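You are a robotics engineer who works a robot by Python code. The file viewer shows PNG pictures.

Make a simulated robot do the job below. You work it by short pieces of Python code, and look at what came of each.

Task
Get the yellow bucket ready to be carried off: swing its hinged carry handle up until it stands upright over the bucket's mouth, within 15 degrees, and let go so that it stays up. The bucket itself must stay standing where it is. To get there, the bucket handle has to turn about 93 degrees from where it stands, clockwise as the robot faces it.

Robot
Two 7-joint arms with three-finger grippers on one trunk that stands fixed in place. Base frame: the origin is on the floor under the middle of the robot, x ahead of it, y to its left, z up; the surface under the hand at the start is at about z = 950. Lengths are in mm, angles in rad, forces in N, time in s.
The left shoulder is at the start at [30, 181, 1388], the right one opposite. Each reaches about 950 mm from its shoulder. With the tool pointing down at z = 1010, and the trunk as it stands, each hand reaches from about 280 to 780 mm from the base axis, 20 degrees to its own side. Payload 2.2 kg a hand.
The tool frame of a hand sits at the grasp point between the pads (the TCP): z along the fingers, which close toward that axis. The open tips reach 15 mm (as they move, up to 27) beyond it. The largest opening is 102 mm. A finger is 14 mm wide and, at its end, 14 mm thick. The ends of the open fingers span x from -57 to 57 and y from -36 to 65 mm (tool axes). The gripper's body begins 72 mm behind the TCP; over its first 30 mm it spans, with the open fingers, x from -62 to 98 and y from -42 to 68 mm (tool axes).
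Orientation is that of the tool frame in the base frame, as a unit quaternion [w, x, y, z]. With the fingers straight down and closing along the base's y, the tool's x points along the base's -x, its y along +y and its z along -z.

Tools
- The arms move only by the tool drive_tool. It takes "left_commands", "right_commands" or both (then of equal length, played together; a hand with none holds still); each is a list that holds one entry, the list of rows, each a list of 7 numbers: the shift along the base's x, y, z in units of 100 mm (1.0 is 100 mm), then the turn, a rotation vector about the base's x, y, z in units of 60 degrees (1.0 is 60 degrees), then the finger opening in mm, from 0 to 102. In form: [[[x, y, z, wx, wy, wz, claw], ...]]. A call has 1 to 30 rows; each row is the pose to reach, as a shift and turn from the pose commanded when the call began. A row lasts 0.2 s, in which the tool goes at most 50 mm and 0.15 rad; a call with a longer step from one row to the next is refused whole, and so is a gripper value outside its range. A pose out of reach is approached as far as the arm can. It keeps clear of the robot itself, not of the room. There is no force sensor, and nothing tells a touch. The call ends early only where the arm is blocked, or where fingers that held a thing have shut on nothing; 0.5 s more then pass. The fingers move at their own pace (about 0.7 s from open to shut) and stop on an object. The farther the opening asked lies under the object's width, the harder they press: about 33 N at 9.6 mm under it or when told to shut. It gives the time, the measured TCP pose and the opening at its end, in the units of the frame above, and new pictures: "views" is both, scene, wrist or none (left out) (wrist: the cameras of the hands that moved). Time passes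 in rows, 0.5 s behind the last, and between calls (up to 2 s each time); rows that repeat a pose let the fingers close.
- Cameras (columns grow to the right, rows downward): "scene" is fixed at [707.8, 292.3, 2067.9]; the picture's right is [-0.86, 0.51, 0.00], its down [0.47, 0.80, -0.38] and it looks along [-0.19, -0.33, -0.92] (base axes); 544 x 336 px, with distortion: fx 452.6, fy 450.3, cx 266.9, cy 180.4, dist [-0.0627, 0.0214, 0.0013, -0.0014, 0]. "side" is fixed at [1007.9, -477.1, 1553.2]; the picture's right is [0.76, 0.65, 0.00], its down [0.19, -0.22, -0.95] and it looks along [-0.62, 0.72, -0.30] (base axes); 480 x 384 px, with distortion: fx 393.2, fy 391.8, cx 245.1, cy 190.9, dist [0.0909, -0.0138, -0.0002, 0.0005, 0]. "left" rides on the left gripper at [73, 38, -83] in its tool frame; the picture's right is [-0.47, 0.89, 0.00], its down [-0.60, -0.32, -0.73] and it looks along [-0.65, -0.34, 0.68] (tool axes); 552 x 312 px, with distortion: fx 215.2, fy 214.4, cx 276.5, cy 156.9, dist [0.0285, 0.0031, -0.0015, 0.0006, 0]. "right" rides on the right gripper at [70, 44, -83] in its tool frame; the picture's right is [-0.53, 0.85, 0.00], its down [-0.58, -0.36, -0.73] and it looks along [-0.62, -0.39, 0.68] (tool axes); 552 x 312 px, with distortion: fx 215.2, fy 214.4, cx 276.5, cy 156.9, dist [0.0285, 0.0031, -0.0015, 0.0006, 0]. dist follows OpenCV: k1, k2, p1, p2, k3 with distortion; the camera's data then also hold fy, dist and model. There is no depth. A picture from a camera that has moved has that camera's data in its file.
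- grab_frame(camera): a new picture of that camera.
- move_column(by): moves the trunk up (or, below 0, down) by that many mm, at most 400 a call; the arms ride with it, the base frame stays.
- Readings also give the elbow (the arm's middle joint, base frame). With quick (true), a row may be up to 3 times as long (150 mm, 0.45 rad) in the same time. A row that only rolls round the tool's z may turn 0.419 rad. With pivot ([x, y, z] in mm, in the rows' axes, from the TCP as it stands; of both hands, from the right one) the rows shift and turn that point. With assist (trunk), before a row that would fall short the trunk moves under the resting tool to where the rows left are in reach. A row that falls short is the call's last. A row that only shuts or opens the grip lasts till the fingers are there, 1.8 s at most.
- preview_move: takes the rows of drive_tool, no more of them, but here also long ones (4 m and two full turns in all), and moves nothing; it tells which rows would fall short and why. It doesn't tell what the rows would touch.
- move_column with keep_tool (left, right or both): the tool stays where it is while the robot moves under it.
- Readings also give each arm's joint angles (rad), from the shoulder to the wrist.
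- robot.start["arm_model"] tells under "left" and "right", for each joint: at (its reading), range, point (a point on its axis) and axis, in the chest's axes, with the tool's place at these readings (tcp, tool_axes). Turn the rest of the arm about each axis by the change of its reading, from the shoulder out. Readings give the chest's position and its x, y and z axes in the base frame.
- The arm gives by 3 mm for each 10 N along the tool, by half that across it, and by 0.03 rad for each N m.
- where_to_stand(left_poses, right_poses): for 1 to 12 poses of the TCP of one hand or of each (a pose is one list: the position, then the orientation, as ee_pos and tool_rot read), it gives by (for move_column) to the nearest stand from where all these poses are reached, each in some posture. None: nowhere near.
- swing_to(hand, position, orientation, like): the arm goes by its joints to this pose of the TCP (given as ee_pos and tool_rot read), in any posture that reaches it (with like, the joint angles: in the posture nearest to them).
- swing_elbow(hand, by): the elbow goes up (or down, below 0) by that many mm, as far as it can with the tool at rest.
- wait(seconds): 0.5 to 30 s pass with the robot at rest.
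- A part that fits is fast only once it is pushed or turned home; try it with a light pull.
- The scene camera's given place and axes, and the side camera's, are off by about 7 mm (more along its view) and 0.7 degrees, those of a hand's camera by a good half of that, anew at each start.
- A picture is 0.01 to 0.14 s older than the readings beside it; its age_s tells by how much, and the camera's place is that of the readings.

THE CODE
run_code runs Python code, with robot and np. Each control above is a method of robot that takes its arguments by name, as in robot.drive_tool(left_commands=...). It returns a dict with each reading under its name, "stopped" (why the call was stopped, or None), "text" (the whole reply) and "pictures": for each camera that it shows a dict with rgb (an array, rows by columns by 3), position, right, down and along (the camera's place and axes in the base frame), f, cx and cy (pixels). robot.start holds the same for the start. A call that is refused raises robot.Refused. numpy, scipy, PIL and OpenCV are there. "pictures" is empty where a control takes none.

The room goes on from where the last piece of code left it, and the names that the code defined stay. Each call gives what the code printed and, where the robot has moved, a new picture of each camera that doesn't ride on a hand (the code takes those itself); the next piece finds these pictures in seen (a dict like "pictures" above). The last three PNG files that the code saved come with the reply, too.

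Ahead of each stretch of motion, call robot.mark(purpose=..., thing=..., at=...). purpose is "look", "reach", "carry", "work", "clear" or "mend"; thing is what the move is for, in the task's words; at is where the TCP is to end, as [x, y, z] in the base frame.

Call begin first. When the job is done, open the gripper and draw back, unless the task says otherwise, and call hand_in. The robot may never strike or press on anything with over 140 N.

Request:
begin()

```text
The code runs in /workdir/runs/start0.
time_s: 0.0
left_ee_pos: [453.1, 323.1, 1537.1]
left_tool_rot: [0.0, 0.001, 1.0, -0.001]
left_finger_gap: 100.1
left_joint angles: [0.002, 0.117, -0.052, 1.513, -0.351, 1.562, 0.0]
left_elbow: [103.4, 305.1, 1737.6]
right_ee_pos: [563.0, -39.3, 1479.0]
right_tool_rot: [-0.001, 0.0, 1.0, 0.0]
right_finger_gap: 99.5
right_joint angles: [-0.431, 0.583, -0.016, 1.229, -0.318, 1.499, 0.478]
right_elbow: [241.2, -188.2, 1698.0]
trunk travel left (down, up): [-472.0, 68.0]
chest position: [3.4, 1.5, 1385.9]
chest axes: [[1.0, -0.0002, -0.0029], [0.0002, 1.0, -0.0009], [0.0029, 0.0009, 1.0]]
at 0 s; pictures: scene, side
```

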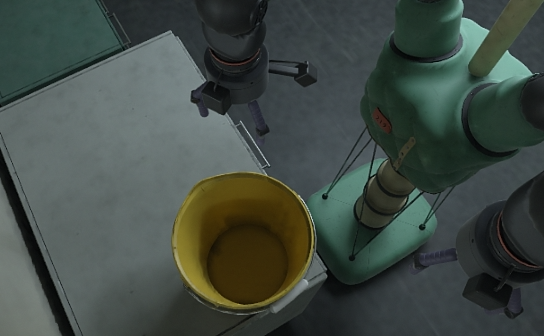

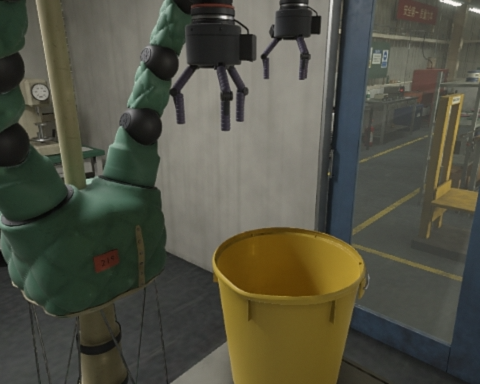

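```python
from PIL import Image
import cv2, json
print(robot.start.keys())
print(robot.start['arm_model'])
P={}
for c in ['scene','side','left','right']:
    r=robot.grab_frame(camera=c)
    p=r['pictures'][c]
    P[c]=p
    print(c,{k:v for k,v in p.items() if k!='rgb'})
def up(a,s=3,box=None,gain=1):
    im=Image.fromarray(np.clip(np.asarray(a).astype(float)*gain,0,255).astype(np.uint8))
    if box: im=im.crop(box)
    return im.resize((int(im.width*s),int(im.height*s)),Image.BICUBIC)
up(P['scene']['rgb'],6,(160,160,340,336),1.7).save('a.png')
up(P['left']['rgb'],2).save('b.png')
up(P['right']['rgb'],2).save('c.png')
```

```text
dict_keys(['stopped', 'text', 'time_s', 'left_ee_pos', 'left_tool_rot', 'left_finger_gap', 'left_joint angles', 'left_elbow', 'right_ee_pos', 'right_tool_rot', 'right_finger_gap', 'right_joint angles', 'right_elbow', 'trunk travel left (down, up)', 'chest position', 'chest axes', 'pictures', 'arm_model'])
{'left': {'at': [0.00192, 0.11676, -0.05253, 1.5139, -0.34994, 1.56137, 0.00052], 'range': [[-2.25147, 2.25147], [-1.46608, 2.05949], [-0.45379, 1.65806], [0.03491, 2.56563], [-2.86234, 2.86234], [-2.00713, 2.00713], [-3.00197, 3.00197]], 'point': [[26.4, 122.7, -155.8], [26.0, 180.0, 1.6], [47.2, 243.6, 176.3], [96.7, 306.8, 349.7], [207.4, 319.7, 385.0], [442.5, 319.5, 383.9], [442.8, 319.6, 313.9]], 'axis': [[-0.0027, 0.342, 0.9397], [-0.0009, 0.9397, -0.342], [-0.0009, 0.9397, -0.342], [-0.0009, 0.9397, -0.342], [-1.0, 0.0007, 0.0045], [0.0007, 1.0, 0.0009], [-0.0049, -0.0009, 1.0]], 'slides': [False, False, False, False, False, False, False], 'tcp': [443.6, 319.7, 155.4], 'tool_axes': [[-1.0, 0.0002, -0.0049], [0.0002, 1.0, 0.0009], [0.0049, 0.0009, -1.0]]}, 'right': {'at': [-0.43127, 0.58329, -0.01641, 1.22836, -0.31817, 1.49976, 0.47857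], 'range': [[-2.25147, 2.25147], [-1.46608, 2.05949], [-0.45379, 1.65806], [0.03491, 2.56563], [-2.86234, 2.86234], [-2.00713, 2.00713], [-3.00197, 3.00197]], 'point': [[26.4, -124.9, -156.0], [26.0, -182.5, 1.3], [119.1, -195.8, 163.1], [239.1, -191.0, 311.6], [344.7, -149.6, 340.3], [552.9, -41.7, 324.8], [553.2, -41.6, 254.8]], 'axis': [[0.0027, 0.3438, -0.9391], [-0.419, 0.8531, 0.3111], [-0.419, 0.8531, 0.3111], [-0.419, 0.8531, 0.3111], [0.8859, 0.4592, -0.0662], [-0.4603, 0.8878, -0.0011], [0.0048, 0.0012, -1.0]], 'slides': [False, False, False, False, False, False, False], 'tcp': [554.0, -41.4, 96.3], 'tool_axes': [[-1.0, 0.0002, -0.0048], [0.0002, 1.0, 0.0012], [0.0048, 0.0012, -1.0]]}}
scene {'position': array([ 707.8,  292.3, 2067.9]), 'right': array([-0.8605,  0.5094,  0.    ]), 'down': array([ 0.4708,  0.7954, -0.3818]), 'along': array([-0.1945, -0.3285, -0.9243]), 'f': 452.6, 'cx': 266.9, 'cy': 180.4, 'fy': 450.3, 'dist': array([-0.0627,  0.0214,  0.0013, -0.0014,  0.    ]), 'model': 'radial', 'age_s': 0.048}
side {'position': array([1007.9, -477.1, 1553.2]), 'right': array([0.7567, 0.6538, 0.    ]), 'down': array([ 0.1941, -0.2247, -0.9549]), 'along': array([-0.6243,  0.7225, -0.2969]), 'f': 393.2, 'cx': 245.1, 'cy': 190.9, 'fy': 391.8, 'dist': array([ 0.0909, -0.0138, -0.0002,  0.0005,  0.    ]), 'model': 'radial', 'age_s': 0.041}
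left {'position': array([ 380.2,  361.4, 1621.5]), 'right': array([ 4.662e-01,  8.847e-01, -8.000e-04]), 'down': array([ 0.6039, -0.3176,  0.7311]), 'along': array([ 0.6466, -0.3412, -0.6823]), 'f': 215.2, 'cx': 276.5, 'cy': 156.9, 'fy': 214.4, 'dist': array([ 0.0285,  0.0031, -0.0015,  0.0006,  0.    ]), 'model': 'radial', 'age_s': 0.02}
right {'position': array([ 492.3,    6.1, 1561. ]), 'right': array([ 0.5345,  0.8452, -0.0012]), 'down': array([ 0.5774, -0.364 ,  0.7309]), 'along': array([ 0.6173, -0.3914, -0.6825]), 'f': 215.2, 'cx': 276.5, 'cy': 156.9, 'fy': 214.4, 'dist': array([ 0.0285,  0.0031, -0.0015,  0.0006,  0.    ]), 'model': 'radial', 'age_s': 0.041}
at 0 s; pictures: a.png, b.png, c.png
```

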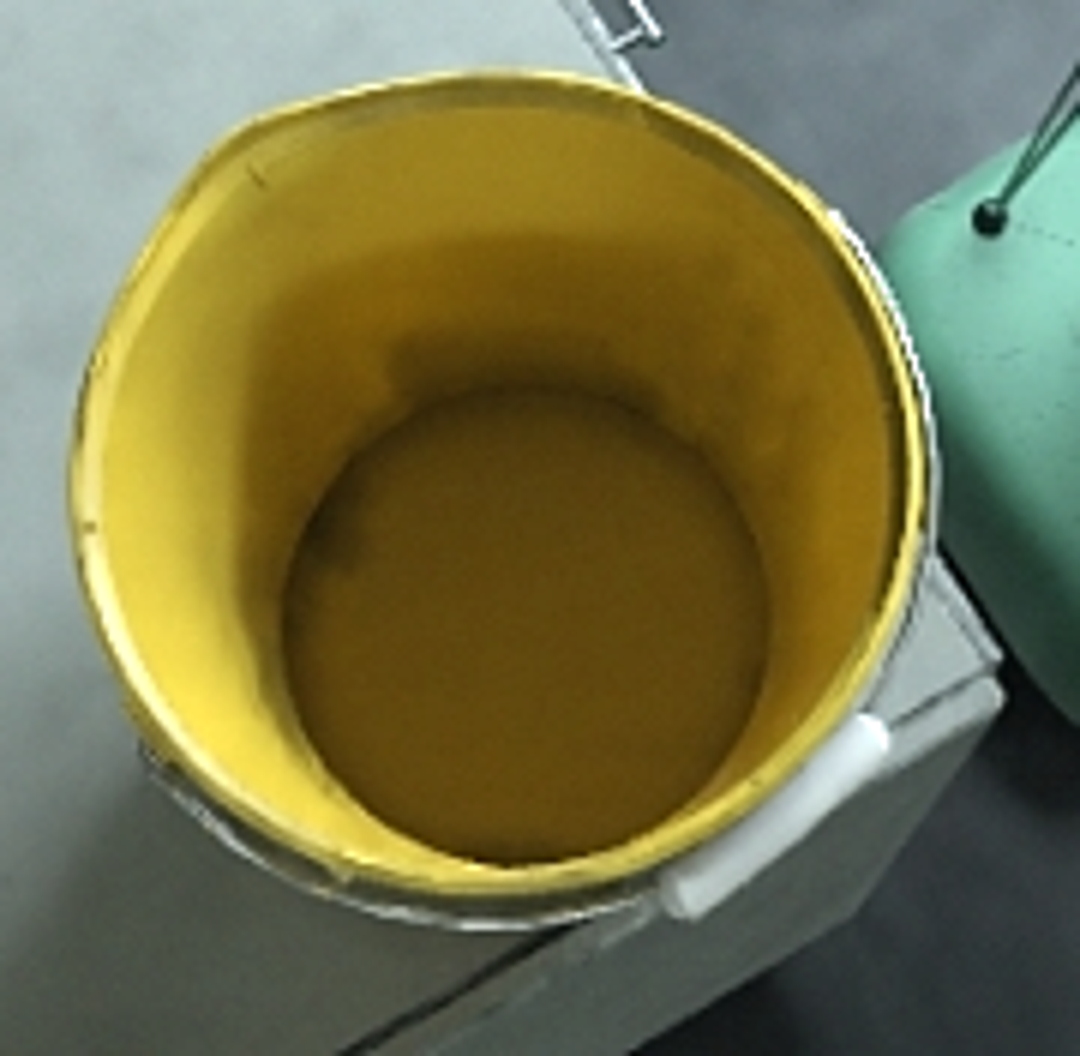

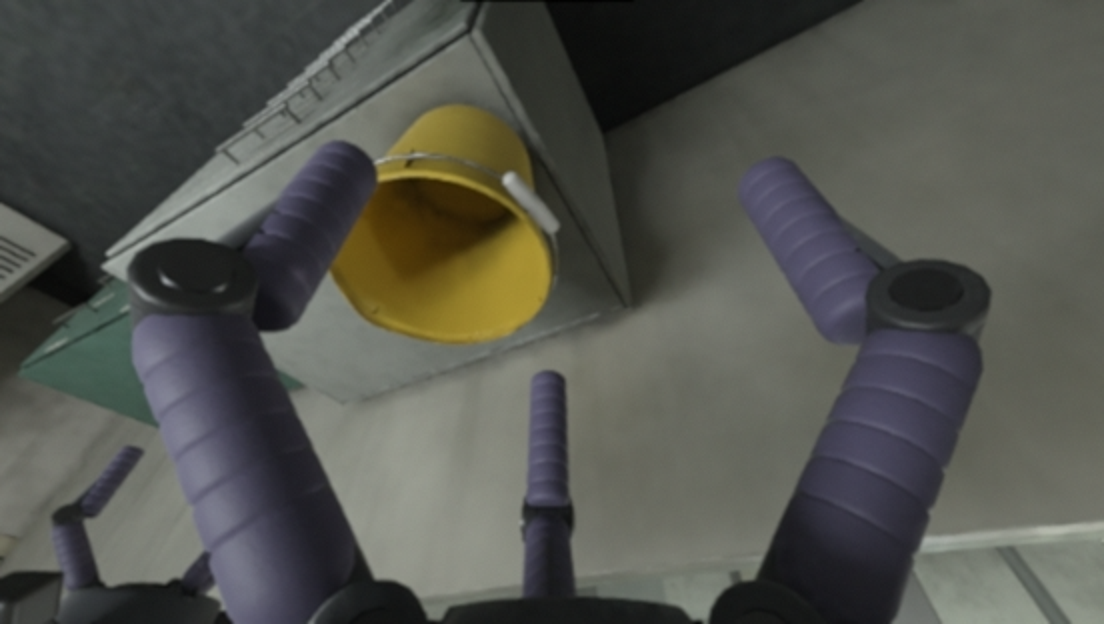

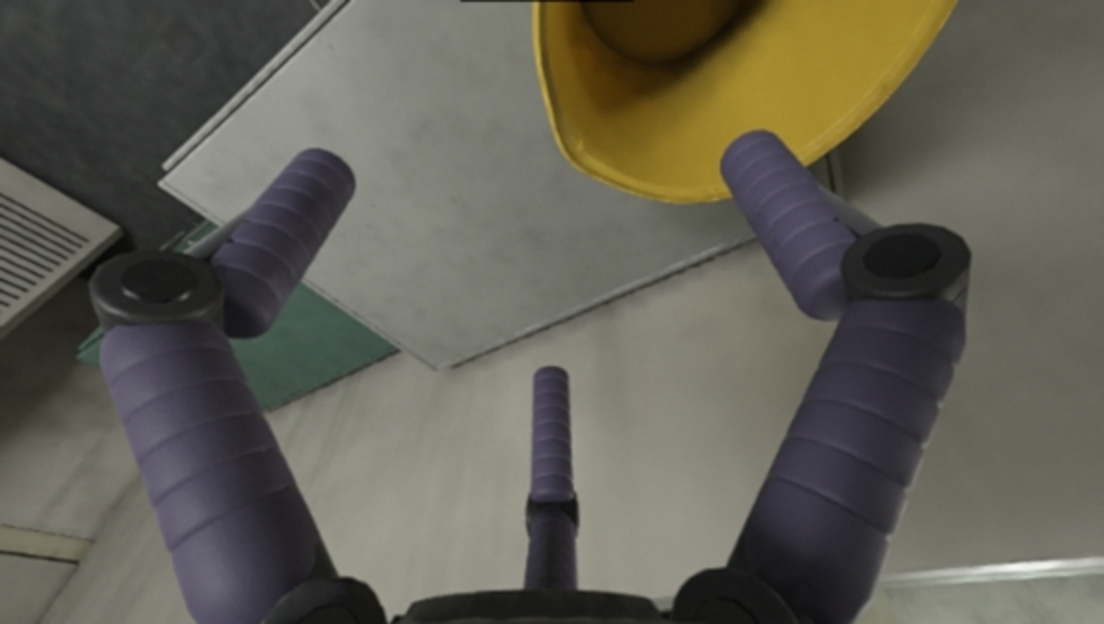

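```python
def avg(c,n=6):
    ps=[robot.grab_frame(camera=c)['pictures'][c] for _ in range(n)]
    p=dict(ps[-1]); p['rgb']=np.mean([np.asarray(q['rgb']).astype(float) for q in ps],0); return p
P={c:avg(c) for c in ['scene','side','left','right']}
up(P['side']['rgb'],6,(200,210,390,384),1.4).save('a.png')
up(P['left']['rgb'],8,(155,45,295,180),1.4).save('b.png')
up(P['scene']['rgb'],7,(160,165,330,325),1.8).save('c.png')
```

```text
at 0 s; pictures: a.png, b.png, c.png
```

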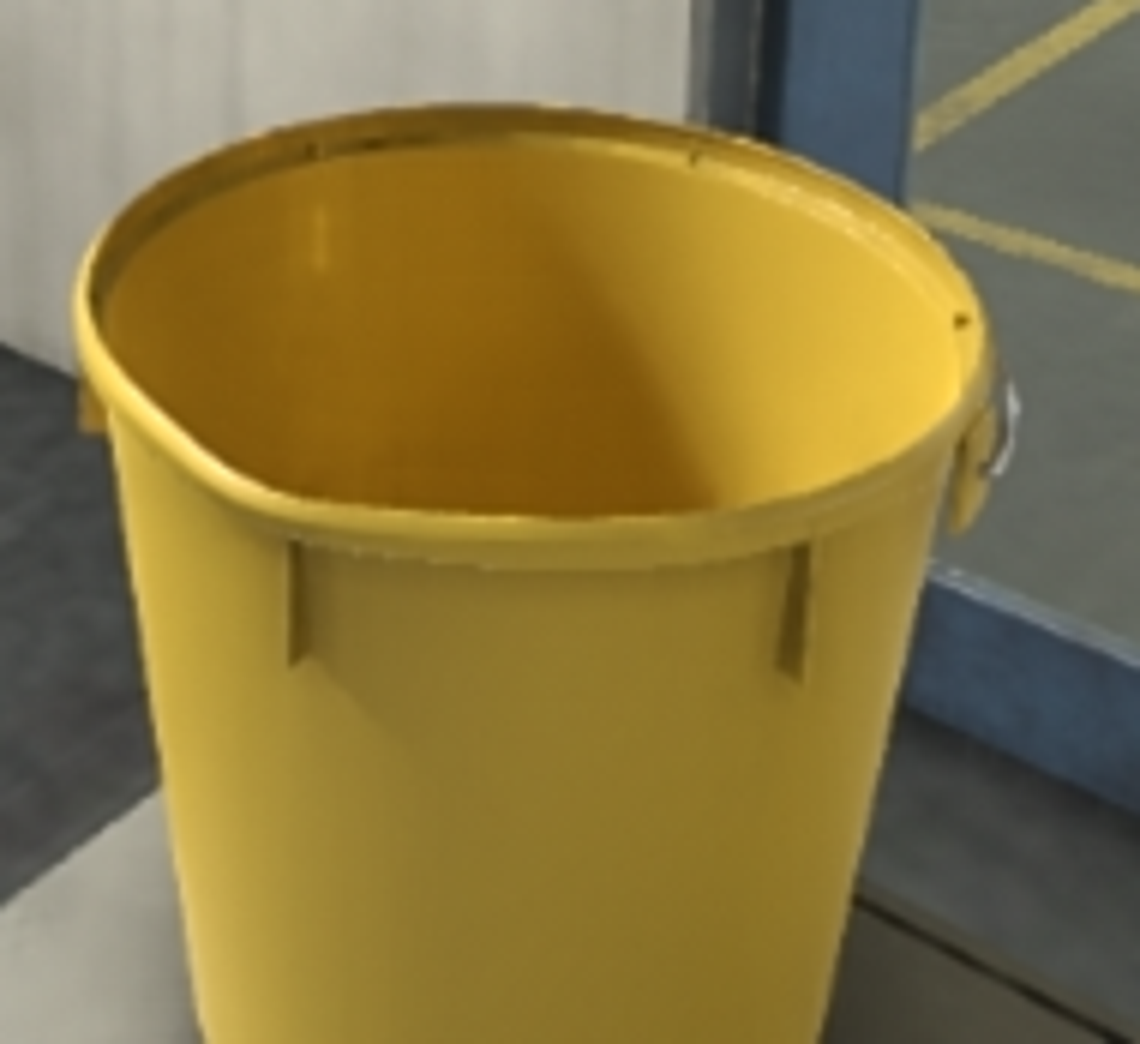

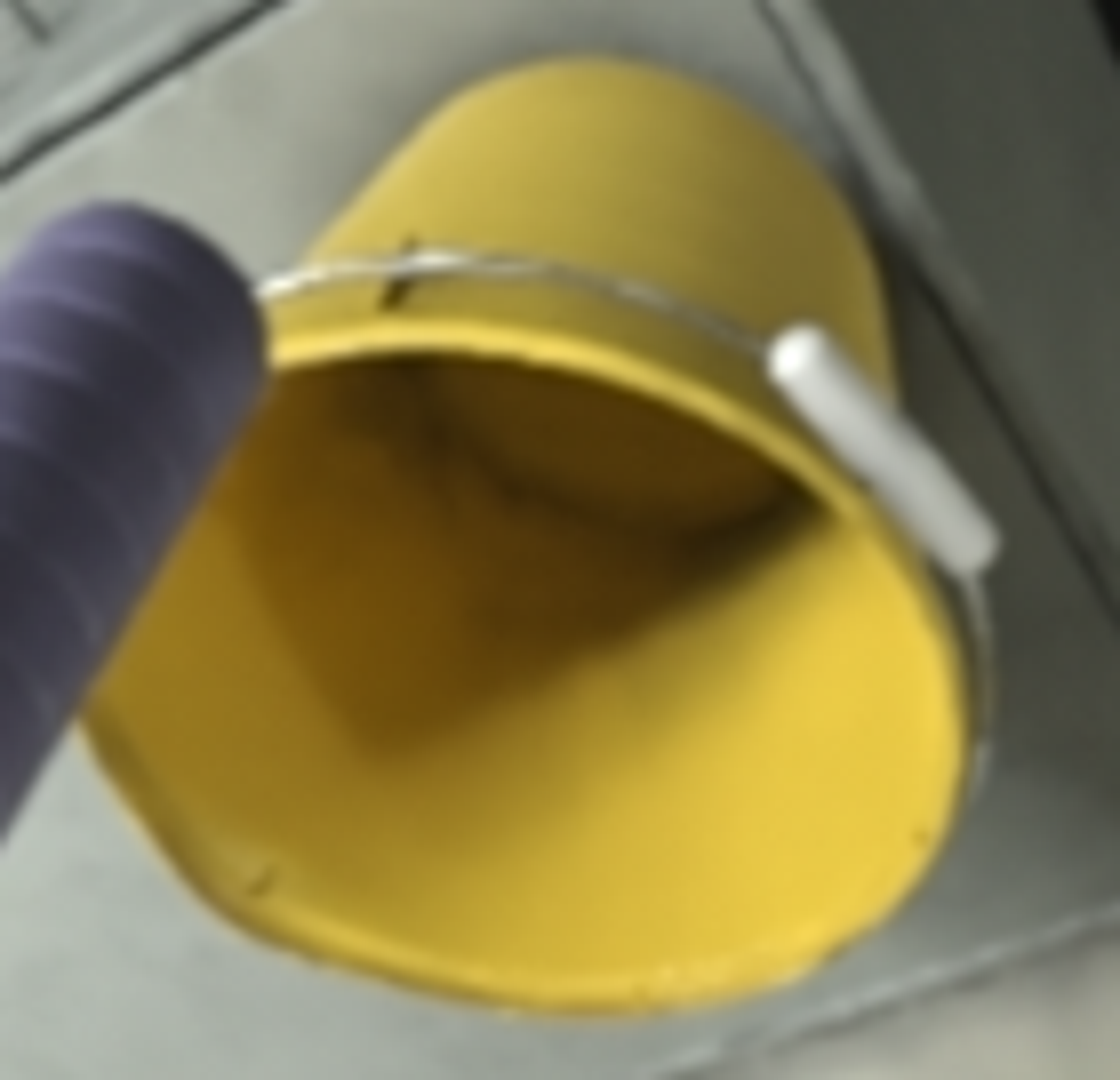

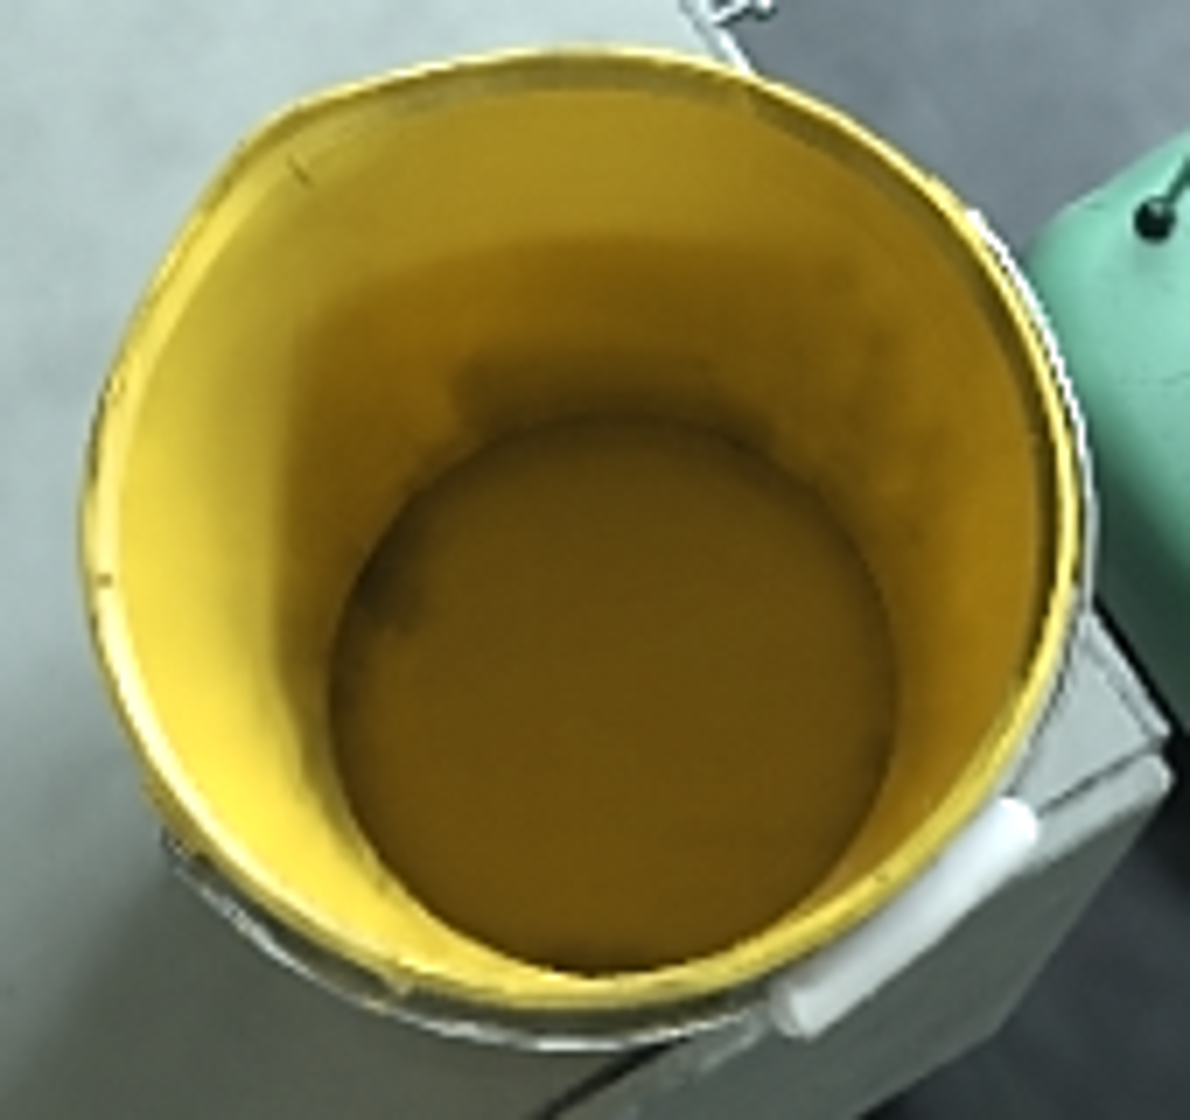

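```python
from scipy.optimize import least_squares
from scipy.spatial.transform import Rotation as Rot
def K(p): return np.array([[p['f'],0,p['cx']],[0,p['fy'],p['cy']],[0,0,1.]])
def Rm(p): return np.array([p['right'],p['down'],p['along']],float)
def ray(p,uv):
    n=cv2.undistortPoints(np.array([[uv]],float),K(p),np.array(p['dist'],float))[0,0]
    d=Rm(p).T@np.array([n[0],n[1],1]); return np.array(p['position'],float),d/np.linalg.norm(d)
def proj(p,X):
    X=np.atleast_2d(X).astype(float); c=(X-p['position'])@Rm(p).T
    return cv2.projectPoints(c,np.zeros(3),np.zeros(3),K(p),np.array(p['dist'],float))[0][:,0]
def tri(*obs):
    A=np.zeros((3,3));b=np.zeros(3);rs=[ray(p,uv) for p,uv in obs]
    for o,d in rs:
        M=np.eye(3)-np.outer(d,d);A+=M;b+=M@o
    X=np.linalg.solve(A,b)
    return X.round(1),[round(float(np.linalg.norm(np.cross(X-o,d))),1) for o,d in rs]
def onz(p,uv,z):
    o,d=ray(p,uv); return o+d*(z-o[2])/d[2]
sd=lambda u,v:(200+u/6-.5,210+v/6-.5)
lf=lambda u,v:(155+u/8-.5,45+v/8-.5)
sc=lambda u,v:(160+u/7-.5,165+v/7-.5)
print('grip near',tri((P['scene'],sc(1020,815)),(P['left'],lf(793,352))))
print('grip far',tri((P['scene'],sc(790,1015)),(P['left'],lf(978,555))))
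print('mark',tri((P['scene'],sc(103,580)),(P['left'],lf(640,992))))
print('mark2',tri((P['scene'],sc(300,170)),(P['left'],lf(262,882))))
print('far hinge',tri((P['scene'],sc(168,840)),(P['side'],sd(992,472))))
rim={'scene':[sc(*q) for q in [(580,52),(750,78),(900,170),(1010,300),(1068,480),(1055,640),(970,790),(800,945),(600,1000),(400,970),(220,860),(120,700),(90,520)]],
'side':[sd(*q) for q in [(85,290),(130,210),(250,140),(480,105),(700,130),(850,185),(950,260),(980,340),(930,430),(800,497),(600,522)]],
'left':[lf(*q) for q in [(290,350),(430,333),(600,360),(750,430),(860,520),(940,650),(950,780),(880,915),(760,990),(600,1012)]]}
def res(x):
    out=[]
    for c in rim:
        for uv in rim[c]:
            X=onz(P[c],uv,x[2]); out.append(np.hypot(X[0]-x[0],X[1]-x[1])-x[3])
    return np.array(out)
s=least_squares(res,[600,100,1250,130]);print(s.x,res(s.x).round(1))
for z in [1200,1220,1240]:
    print(z,onz(P['scene'],sc(168,840),z),onz(P['scene'],sc(972,212),z))
```

```text
grip near (array([ 568.7,  202.4, 1194.2]), [3.0, 3.0])
grip far (array([ 650.1,  216.3, 1195.2]), [2.9, 2.9])
mark (array([ 754.7,   20.2, 1211.8]), [2.5, 2.5])
mark2 (array([ 650.3,  -64.4, 1205.6]), [1.2, 1.2])
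far hinge (array([ 774.3,   90.5, 1203.7]), [3.7, 3.7])
[ 630.96044605   70.72297203 1221.95421319  134.91125804] [ 3.5  3.2  0.1 -0.3 -0.5 -1.1 -5.  -3.4 -3.4 -3.3 -1.4 -1.   0.2 -4.2
 -5.7 -1.8  2.7  4.1  3.3  3.4  2.7  2.5  3.3  1.2  1.5  2.4  2.7  1.7
  1.  -0.3 -2.3 -2.  -0.6 -3.2]
1200 [ 771.1028715    88.25632255 1200.        ] [ 486.0301331    44.24910635 1200.        ]
1220 [ 769.64411193   92.95833148 1220.        ] [ 491.14062664   49.96522327 1220.        ]
1240 [ 768.18535236   97.66034041 1240.        ] [ 496.25112017   55.68134018 1240.        ]
at 0 s; pictures: none, as the robot has not moved
```

```python
yaw=np.radians(9.3)
ax=np.array([np.cos(yaw),np.sin(yaw),0]); rad=np.array([-np.sin(yaw),np.cos(yaw),0]); ez=np.array([0,0,1.])
G=np.array([609.4,209.4,1194.7]); H=G-rad*144+ez*7.5
print(H)
def ortho(p,O,e1,e2,r1,r2,s=4,gain=1.5):
    a=np.arange(r1[0],r1[1],1/s);b=np.arange(r2[0],r2[1],1/s)
    A,B=np.meshgrid(a,b);X=O+A.reshape(-1,1)*e1+B.reshape(-1,1)*e2
    c=(X-p['position'])@Rm(p).T; x=c[:,0]/c[:,2];y=c[:,1]/c[:,2];k1,k2,p1,p2,_=p['dist'];r=x*x+y*y;f=1+k1*r+k2*r*r
    u=(x*f+2*p1*x*y+p2*(r+2*x*x))*p['f']+p['cx'];v=(y*f+p1*(r+2*y*y)+2*p2*x*y)*p['fy']+p['cy']
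    im=cv2.remap(np.asarray(p['rgb']).astype(np.float32),u.reshape(A.shape).astype(np.float32),v.reshape(A.shape).astype(np.float32),cv2.INTER_CUBIC)
    return np.clip(im*gain,0,255).astype(np.uint8)
O=H.copy();O[2]=1200
Image.fromarray(ortho(P['scene'],O,ax,rad,(-170,170),(-170,170),3,1.8)).save('a.png')
def quat(R):
    q=Rot.from_matrix(R).as_quat(); return [q[3],q[0],q[1],q[2]]
def Rq(q): return Rot.from_quat([q[1],q[2],q[3],q[0]]).as_matrix()
def toolR(th):
    u=rad*np.cos(th)+ez*np.sin(th); z=-u; x=-ax; return np.array([x,np.cross(z,x),z]).T
poses=[]
for th,r in [(-3,240),(-3,163),(20,163),(45,163),(70,163),(90,163),(90,260)]:
    t=np.radians(th);R=toolR(t);poses.append(list(H-R[:,2]*r)+quat(R))
print(robot.where_to_stand(left_poses=[[float(v) for v in p] for p in poses])['text'])
p0=np.array(robot.start['left_ee_pos']);R0=Rq(robot.start['left_tool_rot'])
def row(p,R,g,p0,R0): return [float(v) for v in list((np.array(p)-p0)/100)+list(Rot.from_matrix(R@R0.T).as_rotvec()/np.radians(60))+[g]]
print(robot.preview_move(left_commands=[[row(p[:3],Rq(p[3:]),50,p0,R0) for p in poses]])['text'])
up(P['side']['rgb'],6,(160,0,330,140),1.6).save('b.png')
```

```text
[ 632.67095024   67.29277684 1202.2       ]
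by: 0.0
every row is in reach
at 0 s; pictures: scene, side, a.png, b.png
```

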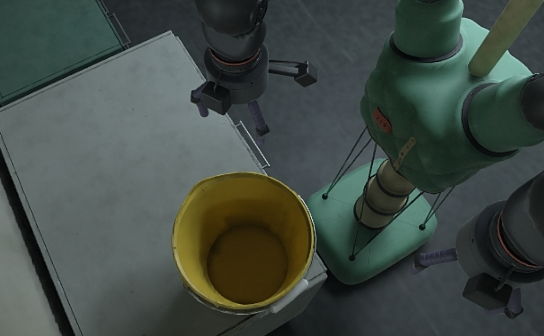

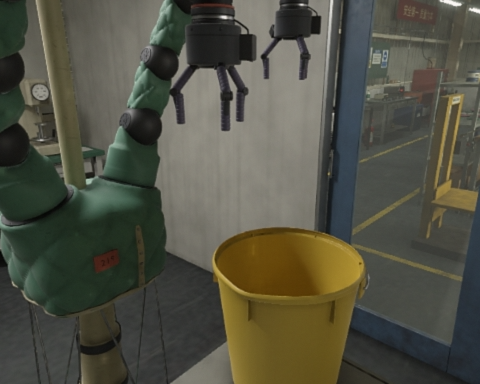

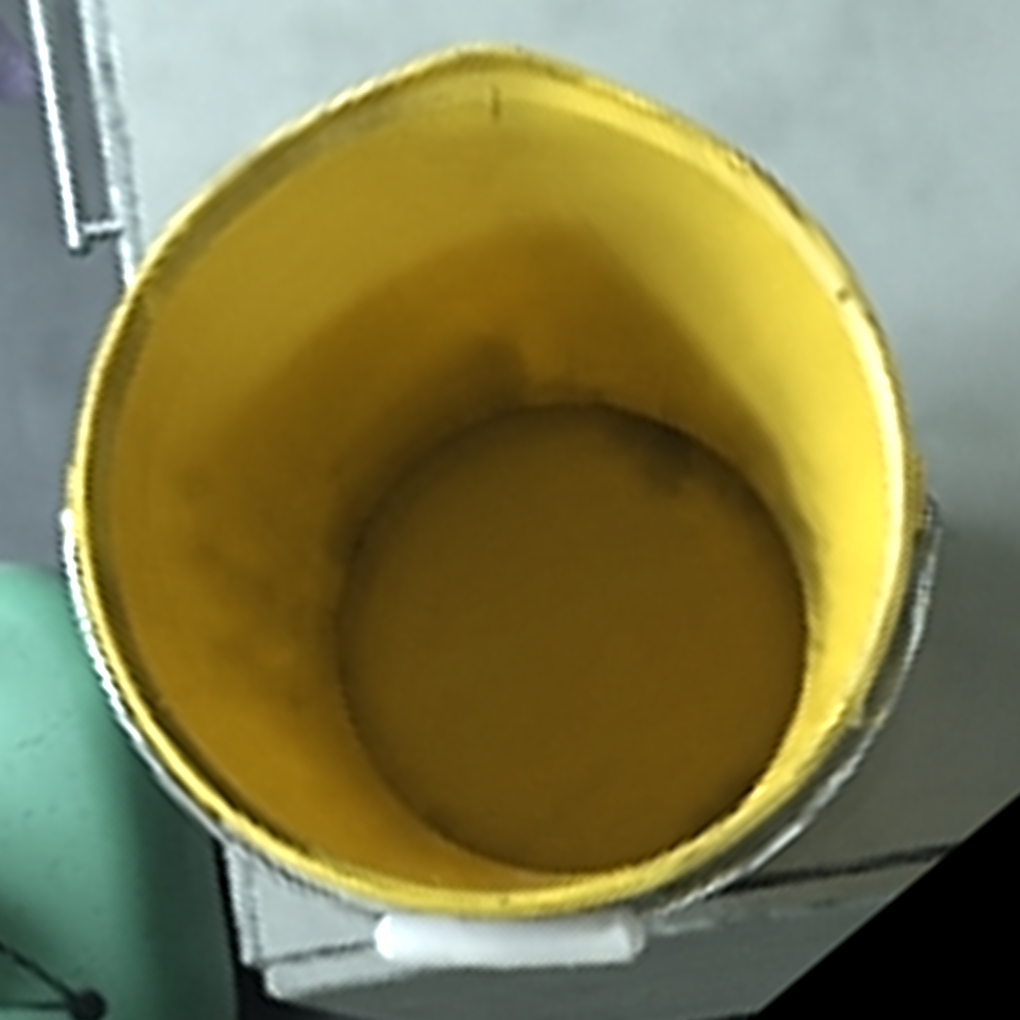

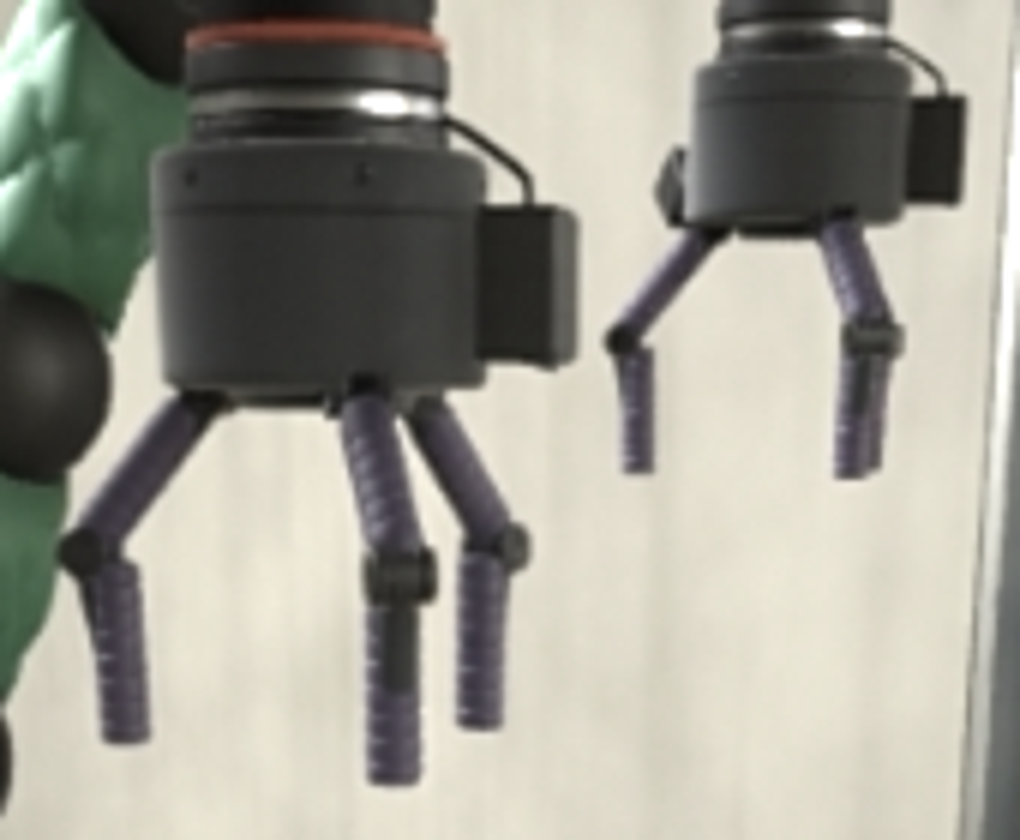

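```python
print('walls',onz(P['side'],(200,262),0),onz(P['side'],(400,345),0),onz(P['left'],(302,66),0),onz(P['left'],(430,1),0))
th0=np.radians(-3);R1=toolR(th0)
pre=G-R1[:,2]*75-R1[:,1]*5
def ease(n,a=0.2):
    t=(np.arange(n)+.5)/n; v=np.minimum(1,np.minimum(t,1-t)/a); return np.cumsum(v)/v.sum()
rv=Rot.from_matrix(R1@R0.T).as_rotvec()
ctrl=pre-R1[:,2]*70+ez*40
rows=[]
for s in ease(15):
    p=(1-s)**2*p0+2*s*(1-s)*ctrl+s*s*pre
    rows.append(row(p,Rot.from_rotvec(rv*s).as_matrix()@R0,100-50*s,p0,R0))
a=np.array([[0]*6]+[r[:6] for r in rows]);d=np.diff(a,axis=0)
if np.linalg.norm(d[:,:3],axis=1).max()>.49:
    rows=[row((1-s)**2*p0+2*s*(1-s)*ctrl+s*s*pre,Rot.from_rotvec(rv*s).as_matrix()@R0,100-50*s,p0,R0) for s in ease(18)]
pv=robot.preview_move(left_commands=[rows]);print(pv['text'])
if 'every row is in reach' in pv['text']:
    robot.mark(purpose='reach',thing='bucket handle',at=[float(v) for v in pre])
    r=robot.drive_tool(left_commands=[rows],views='none');print(r['text'])
    pc,Rc=pre.copy(),R1.copy()
    Q={c:avg(c) for c in ['scene','side','left']}
    up(Q['left']['rgb'],2.5,None,1.2).save('a.png')
    up(Q['scene']['rgb'],7,(220,236,380,336),1.8).save('b.png')
    print(pre,quat(R1))
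```

```text
walls [-1227.32741988  1531.4809468      0.        ] [ 400.34867523 1601.35645411    0.        ] [1112.83044989  191.78485284    0.        ] [1117.66230116 1028.23285706    0.        ]
every row is in reach
time_s: 4.4
left_ee_pos: [594.1, 282.9, 1198.7]
left_tool_rot: [-0.057, 0.056, -0.685, 0.725]
left_finger_gap: 48.1
left_joint angles: [0.618, 1.072, 0.157, 1.04, 1.056, 1.707, -0.859]
left_elbow: [315.5, 414.7, 1426.0]
right_ee_pos: [562.9, -39.1, 1478.7]
right_tool_rot: [-0.001, 0.0, 1.0, 0.0]
right_finger_gap: 99.5
right_joint angles: [-0.431, 0.579, -0.016, 1.232, -0.318, 1.499, 0.48]
right_elbow: [243.5, -188.9, 1697.9]
left joints allow a turn about the tool's z of: [2.094, -3.84]
trunk travel left (down, up): [-472.0, 68.0]
chest position: [4.7, 1.9, 1385.7]
chest axes: [[1.0, 0.0, -0.0036], [0.0, 1.0, -0.0014], [0.0036, 0.0014, 1.0]]
[ 597.2540354   283.57098506 1195.76795096] [np.float64(-0.05880519161641023), np.float64(0.0558040431828522), np.float64(-0.6860888649752118), np.float64(0.7229868100874518)]
at 4 s; pictures: scene, side, a.png, b.png
```

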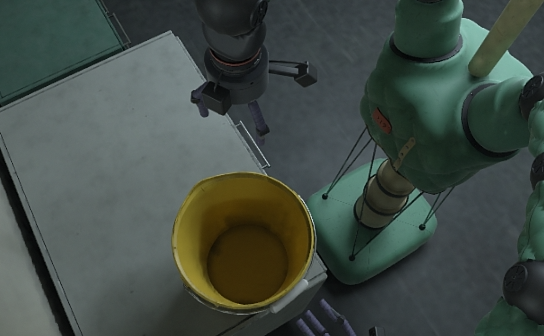

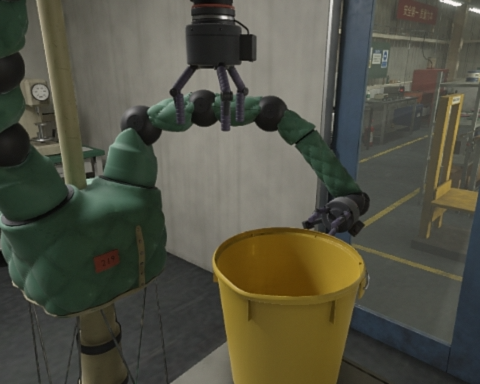

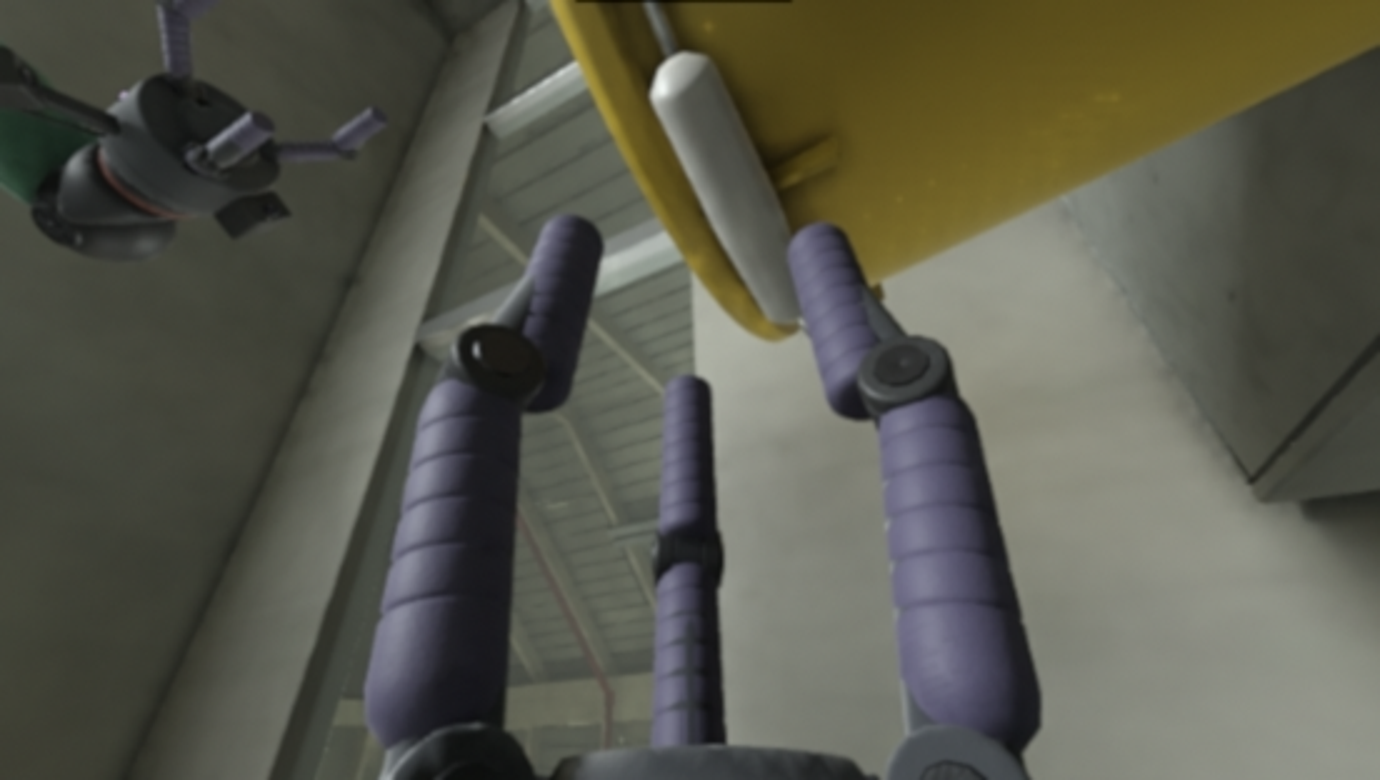

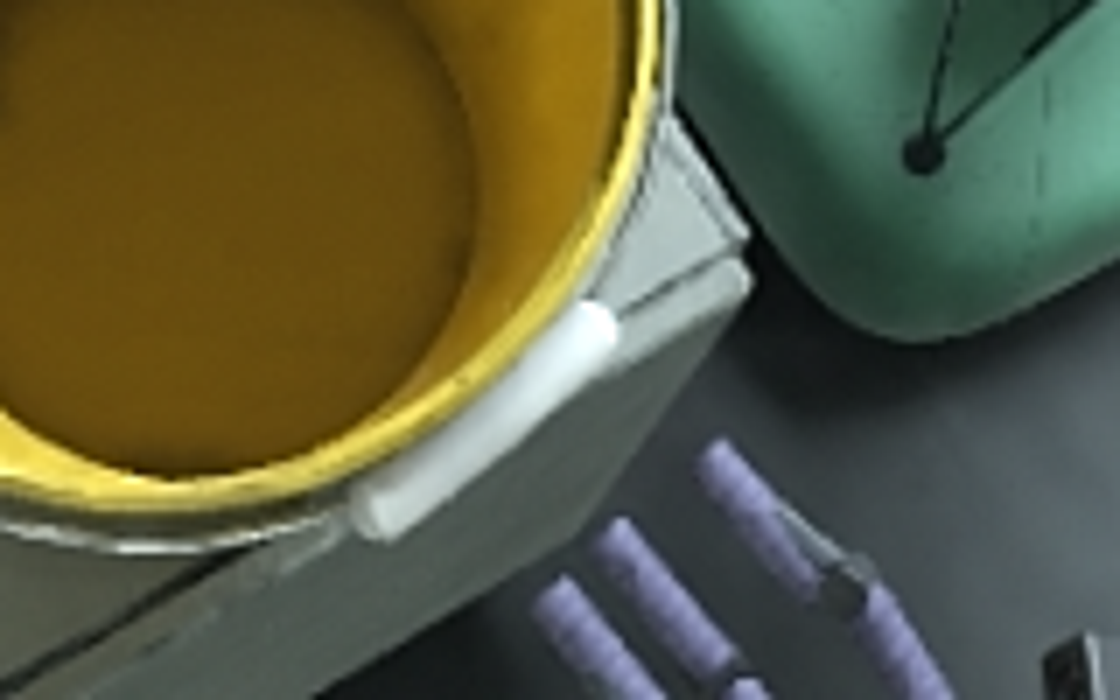

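```python
r=robot.grab_frame(camera='left');print(r['text'])
pm=np.array(r.get('left_ee_pos',[594.1,282.9,1198.7]));Rme=Rq(r.get('left_tool_rot',[-0.057,0.056,-0.685,0.725]))
sc2=lambda u,v:(220+u/7-.5,236+v/7-.5)
l2=lambda u,v:(u/2.5-.5,v/2.5-.5)
rr=48.1/2+7
for nm,(x,y),uv in [('topnear',(rr*.866,-rr/2),(712,448)),('bottom',(0,rr),(610,528)),('topfar',(-rr*.866,-rr/2),(548,587))]:
    X=pm+Rme@np.array([x,y,26]); Y=onz(Q['scene'],sc2(*uv),X[2]); print(nm,X.round(1),Y.round(1),(Rme.T@(Y-pm)).round(1),(proj(Q['left'],X)[0]+.5)*2.5)
for uv in [(603,313),(366,518)]:
    Y=onz(Q['scene'],sc2(*uv),1195);print('grip end',Y.round(1),(Rme.T@(Y-pm)).round(1),(proj(Q['left'],Y)[0]+.5)*2.5)
print(tri((Q['scene'],sc2(600,316)),(Q['left'],l2(682,82)),(P['left'],lf(793,352))))
print(tri((Q['scene'],sc2(600,316)),(Q['left'],l2(682,82))))
print(tri((Q['left'],l2(682,82)),(P['left'],lf(793,352))))
print(Q['left']['position'],Rme.T@(Q['left']['position']-pm))
up(Q['left']['rgb'],6,(200,0,380,180),1.5).save('a.png')
Image.fromarray(ortho(Q['scene'],G,ax,rad,(-80,80),(-40,100),7,1.8)).save('b.png')
up(Q['side']['rgb'],10,(285,180,385,260),1.8).save('c.png')
```

```text
taken
topnear [ 571.6  253.9 1215.8] [ 563.8  246.  1215.8] [ 35.8 -15.1  32.5] [571.95904683 245.71825385]
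bottom [ 598.4  255.5 1169.2] [ 592.   247.3 1169.2] [ 7.7 31.5 33.1] [811.02554134 253.45219948]
topfar [ 624.7  262.4 1215.6] [ 619.8  254.1 1215.6] [-20.7 -15.1  33.5] [686.17232408 390.94053242]
grip end [ 566.1  199.  1195. ] [41.   8.2 78.1] [643.3792617   51.74730505]
grip end [ 650.1  213.  1195. ] [-44.1   8.   77.6] [767.44800105 294.70385596]
(array([ 571.2,  201.9, 1189.6]), [5.7, 4.4, 1.7])
(array([ 571.1,  200.6, 1190. ]), [5.0, 5.0])
(array([ 573.6,  203.7, 1188.3]), [1.4, 1.4])
[ 509.9  348.5 1155.5] [ 72.55012959  38.94435932 -80.49258086]
at 4 s; pictures: a.png, b.png, c.png
```

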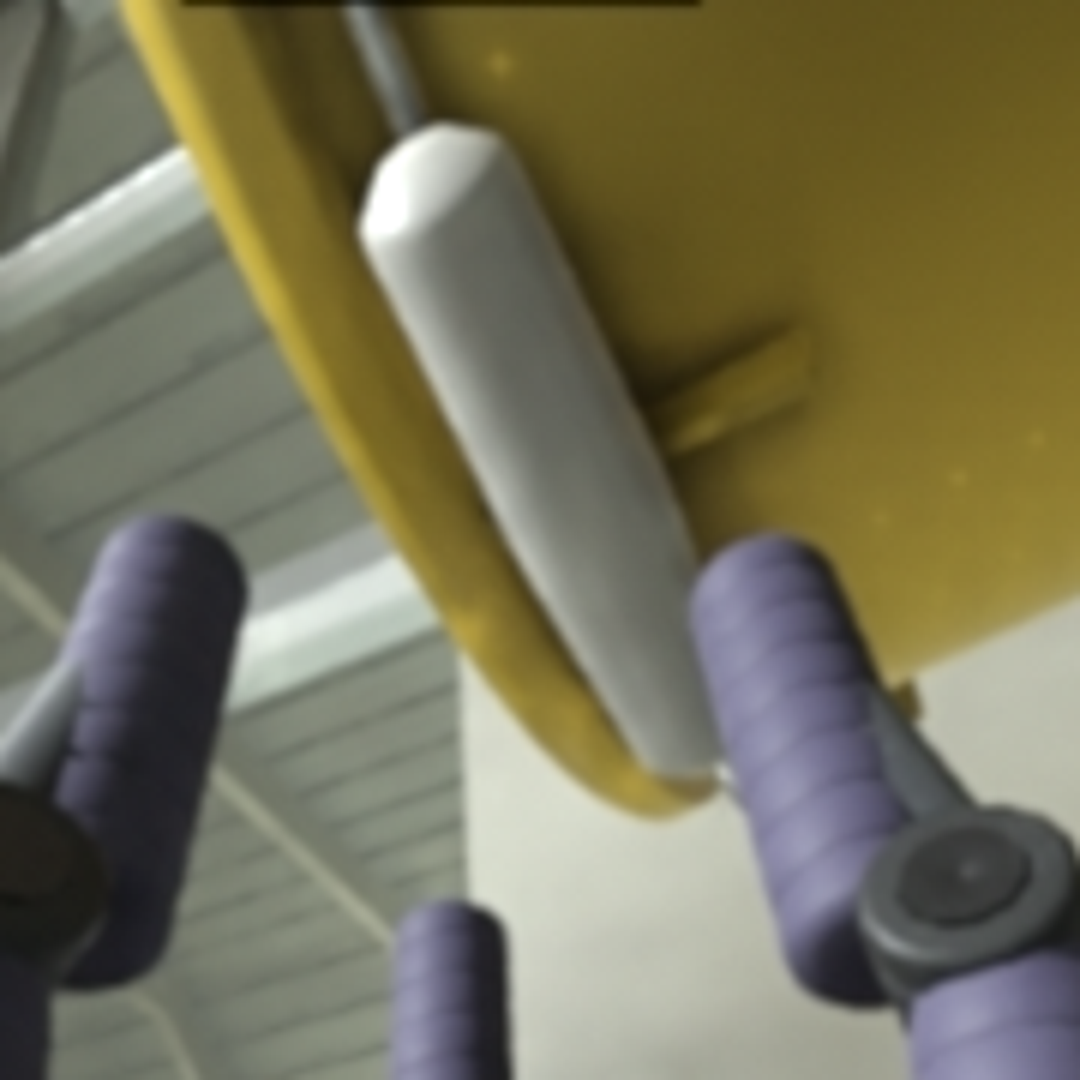

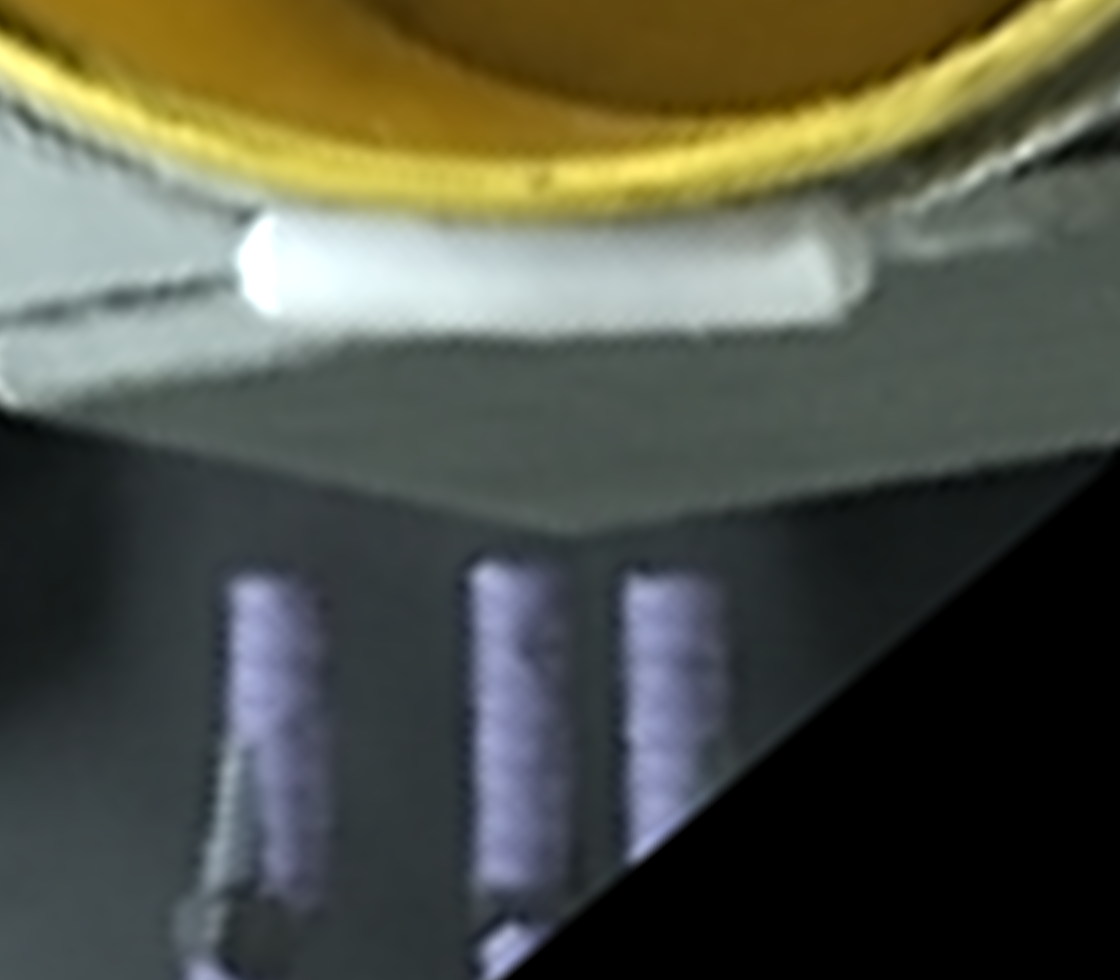

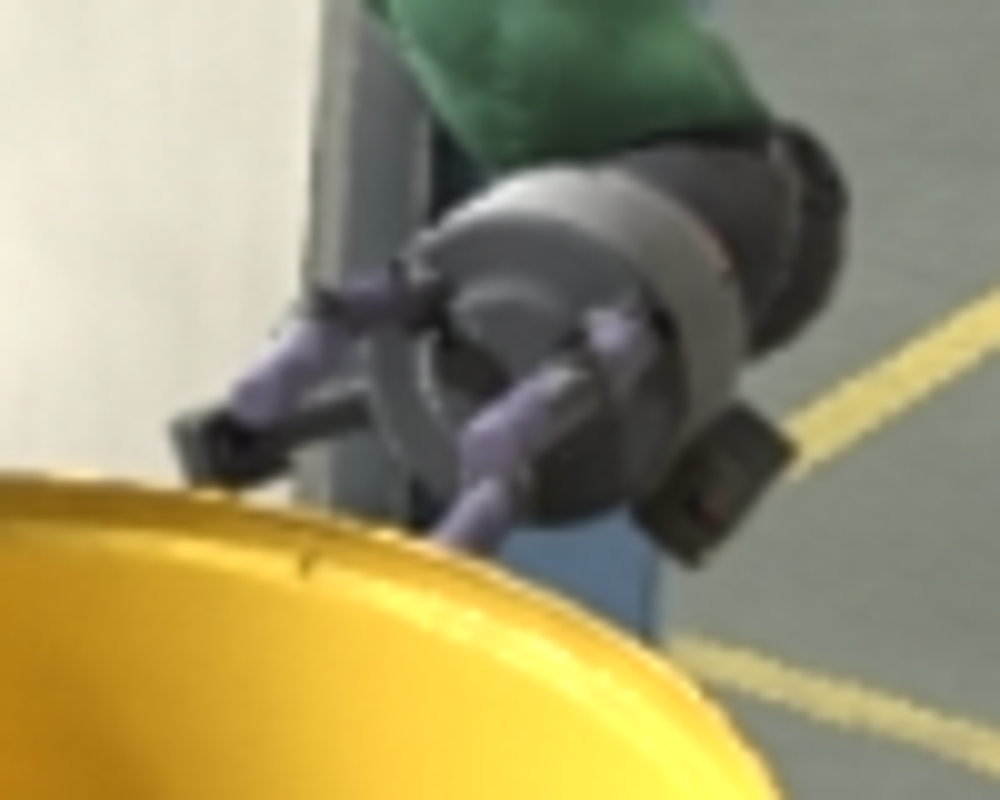

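```python
l3=lambda u,v:(200+u/6-.5,v/6-.5)
cam=dict(Q['left']); 
Rct=Rm(P['left'])@R0   # camera axes in tool frame
Rnow=Rm(Q['left']).T@Rct; pnow=Q['left']['position']-Rnow@np.array([73,38,-83.])
print(pnow,quat(Rnow))
cam['position']=np.array([73,38,-83.]);cam['right'],cam['down'],cam['along']=Rct
def tang(uv,z):
    o,d=ray(cam,uv);X=o+d*(z-o[2])/d[2];return X.round(1)
for z in (67.5,70):
    print(z)
    for uv in [(362,235),(450,425),(540,605),(635,755)]: print(' top',tang(l3(*uv),z))
    for uv in [(510,150),(580,295),(645,420),(698,555)]: print(' bot',tang(l3(*uv),z))
    print(' end',tang(l3(425,170),z),tang(l3(690,765),z))
    for uv in [(190,150),(290,355),(380,525),(460,650)]: print(' rimtop',tang(l3(*uv),z+9))
    print(' rib',tang(l3(805,385),z+12))
im=np.array(up(Q['left']['rgb'],6,(200,0,380,180),1.5))
t=np.linspace(0,2*np.pi,40)
for x,y in [(rr*.866,-rr/2),(0,rr),(-rr*.866,-rr/2)]:
    X=np.c_[x+7*np.cos(t),y+7*np.sin(t),26.5+0*t];uv=(proj(cam,X)+.5-[200,0])*6
    cv2.polylines(im,[uv.astype(np.int32)],True,(255,0,0),1)
Image.fromarray(im).save('a.png')
sd2=lambda u,v:(285+u/10-.5,180+v/10-.5)
for (x,y),uv in [((rr*.866,-rr/2),(252,402)),((-rr*.866,-rr/2),(487,447))]:
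    print(proj(Q['side'],pnow+Rnow@np.array([x,y,26.5])),sd2(*uv))
```

```text
[ 594.97545726  280.6642638  1198.19361319] [np.float64(-0.05876687989033927), np.float64(0.05568206145226396), np.float64(-0.6841542975859553), np.float64(0.7248302276775225)]
67.5
 top [33.8  5.5 67.5]
 top [11.3  4.2 67.5]
 top [-15.8   3.3  67.5]
 top [-45.2   5.   67.5]
 bot [33.5 23.  67.5]
 bot [17.4 23.7 67.5]
 bot [ 1.  24.9 67.5]
 bot [-18.6  24.4  67.5]
 end [36.  14.4 67.5] [-50.8  11.5  67.5]
 rimtop [47.1 -8.6 76.5]
 rimtop [ 24.1 -10.9  76.5]
 rimtop [ -0.1 -12.5  76.5]
 rimtop [-22.5 -12.2  76.5]
 rib [-10.   43.1  79.5]
70
 top [33.1  5.  70. ]
 top [10.2  3.6 70. ]
 top [-17.3   2.7  70. ]
 top [-47.2   4.4  70. ]
 bot [32.8 22.7 70. ]
 bot [16.5 23.5 70. ]
 bot [-0.2 24.7 70. ]
 bot [-20.2  24.1  70. ]
 end [35.4 14.  70. ] [-52.8  11.   70. ]
 rimtop [46.7 -9.3 79. ]
 rimtop [ 23.3 -11.7  79. ]
 rimtop [ -1.2 -13.3  79. ]
 rimtop [-24. -13.  79.]
 rib [-11.2  43.2  82. ]
[[309.51814415 223.54177381]] (309.7, 219.7)
[[332.45035001 228.4041921 ]] (333.2, 224.2)
at 4 s; pictures: a.png
```

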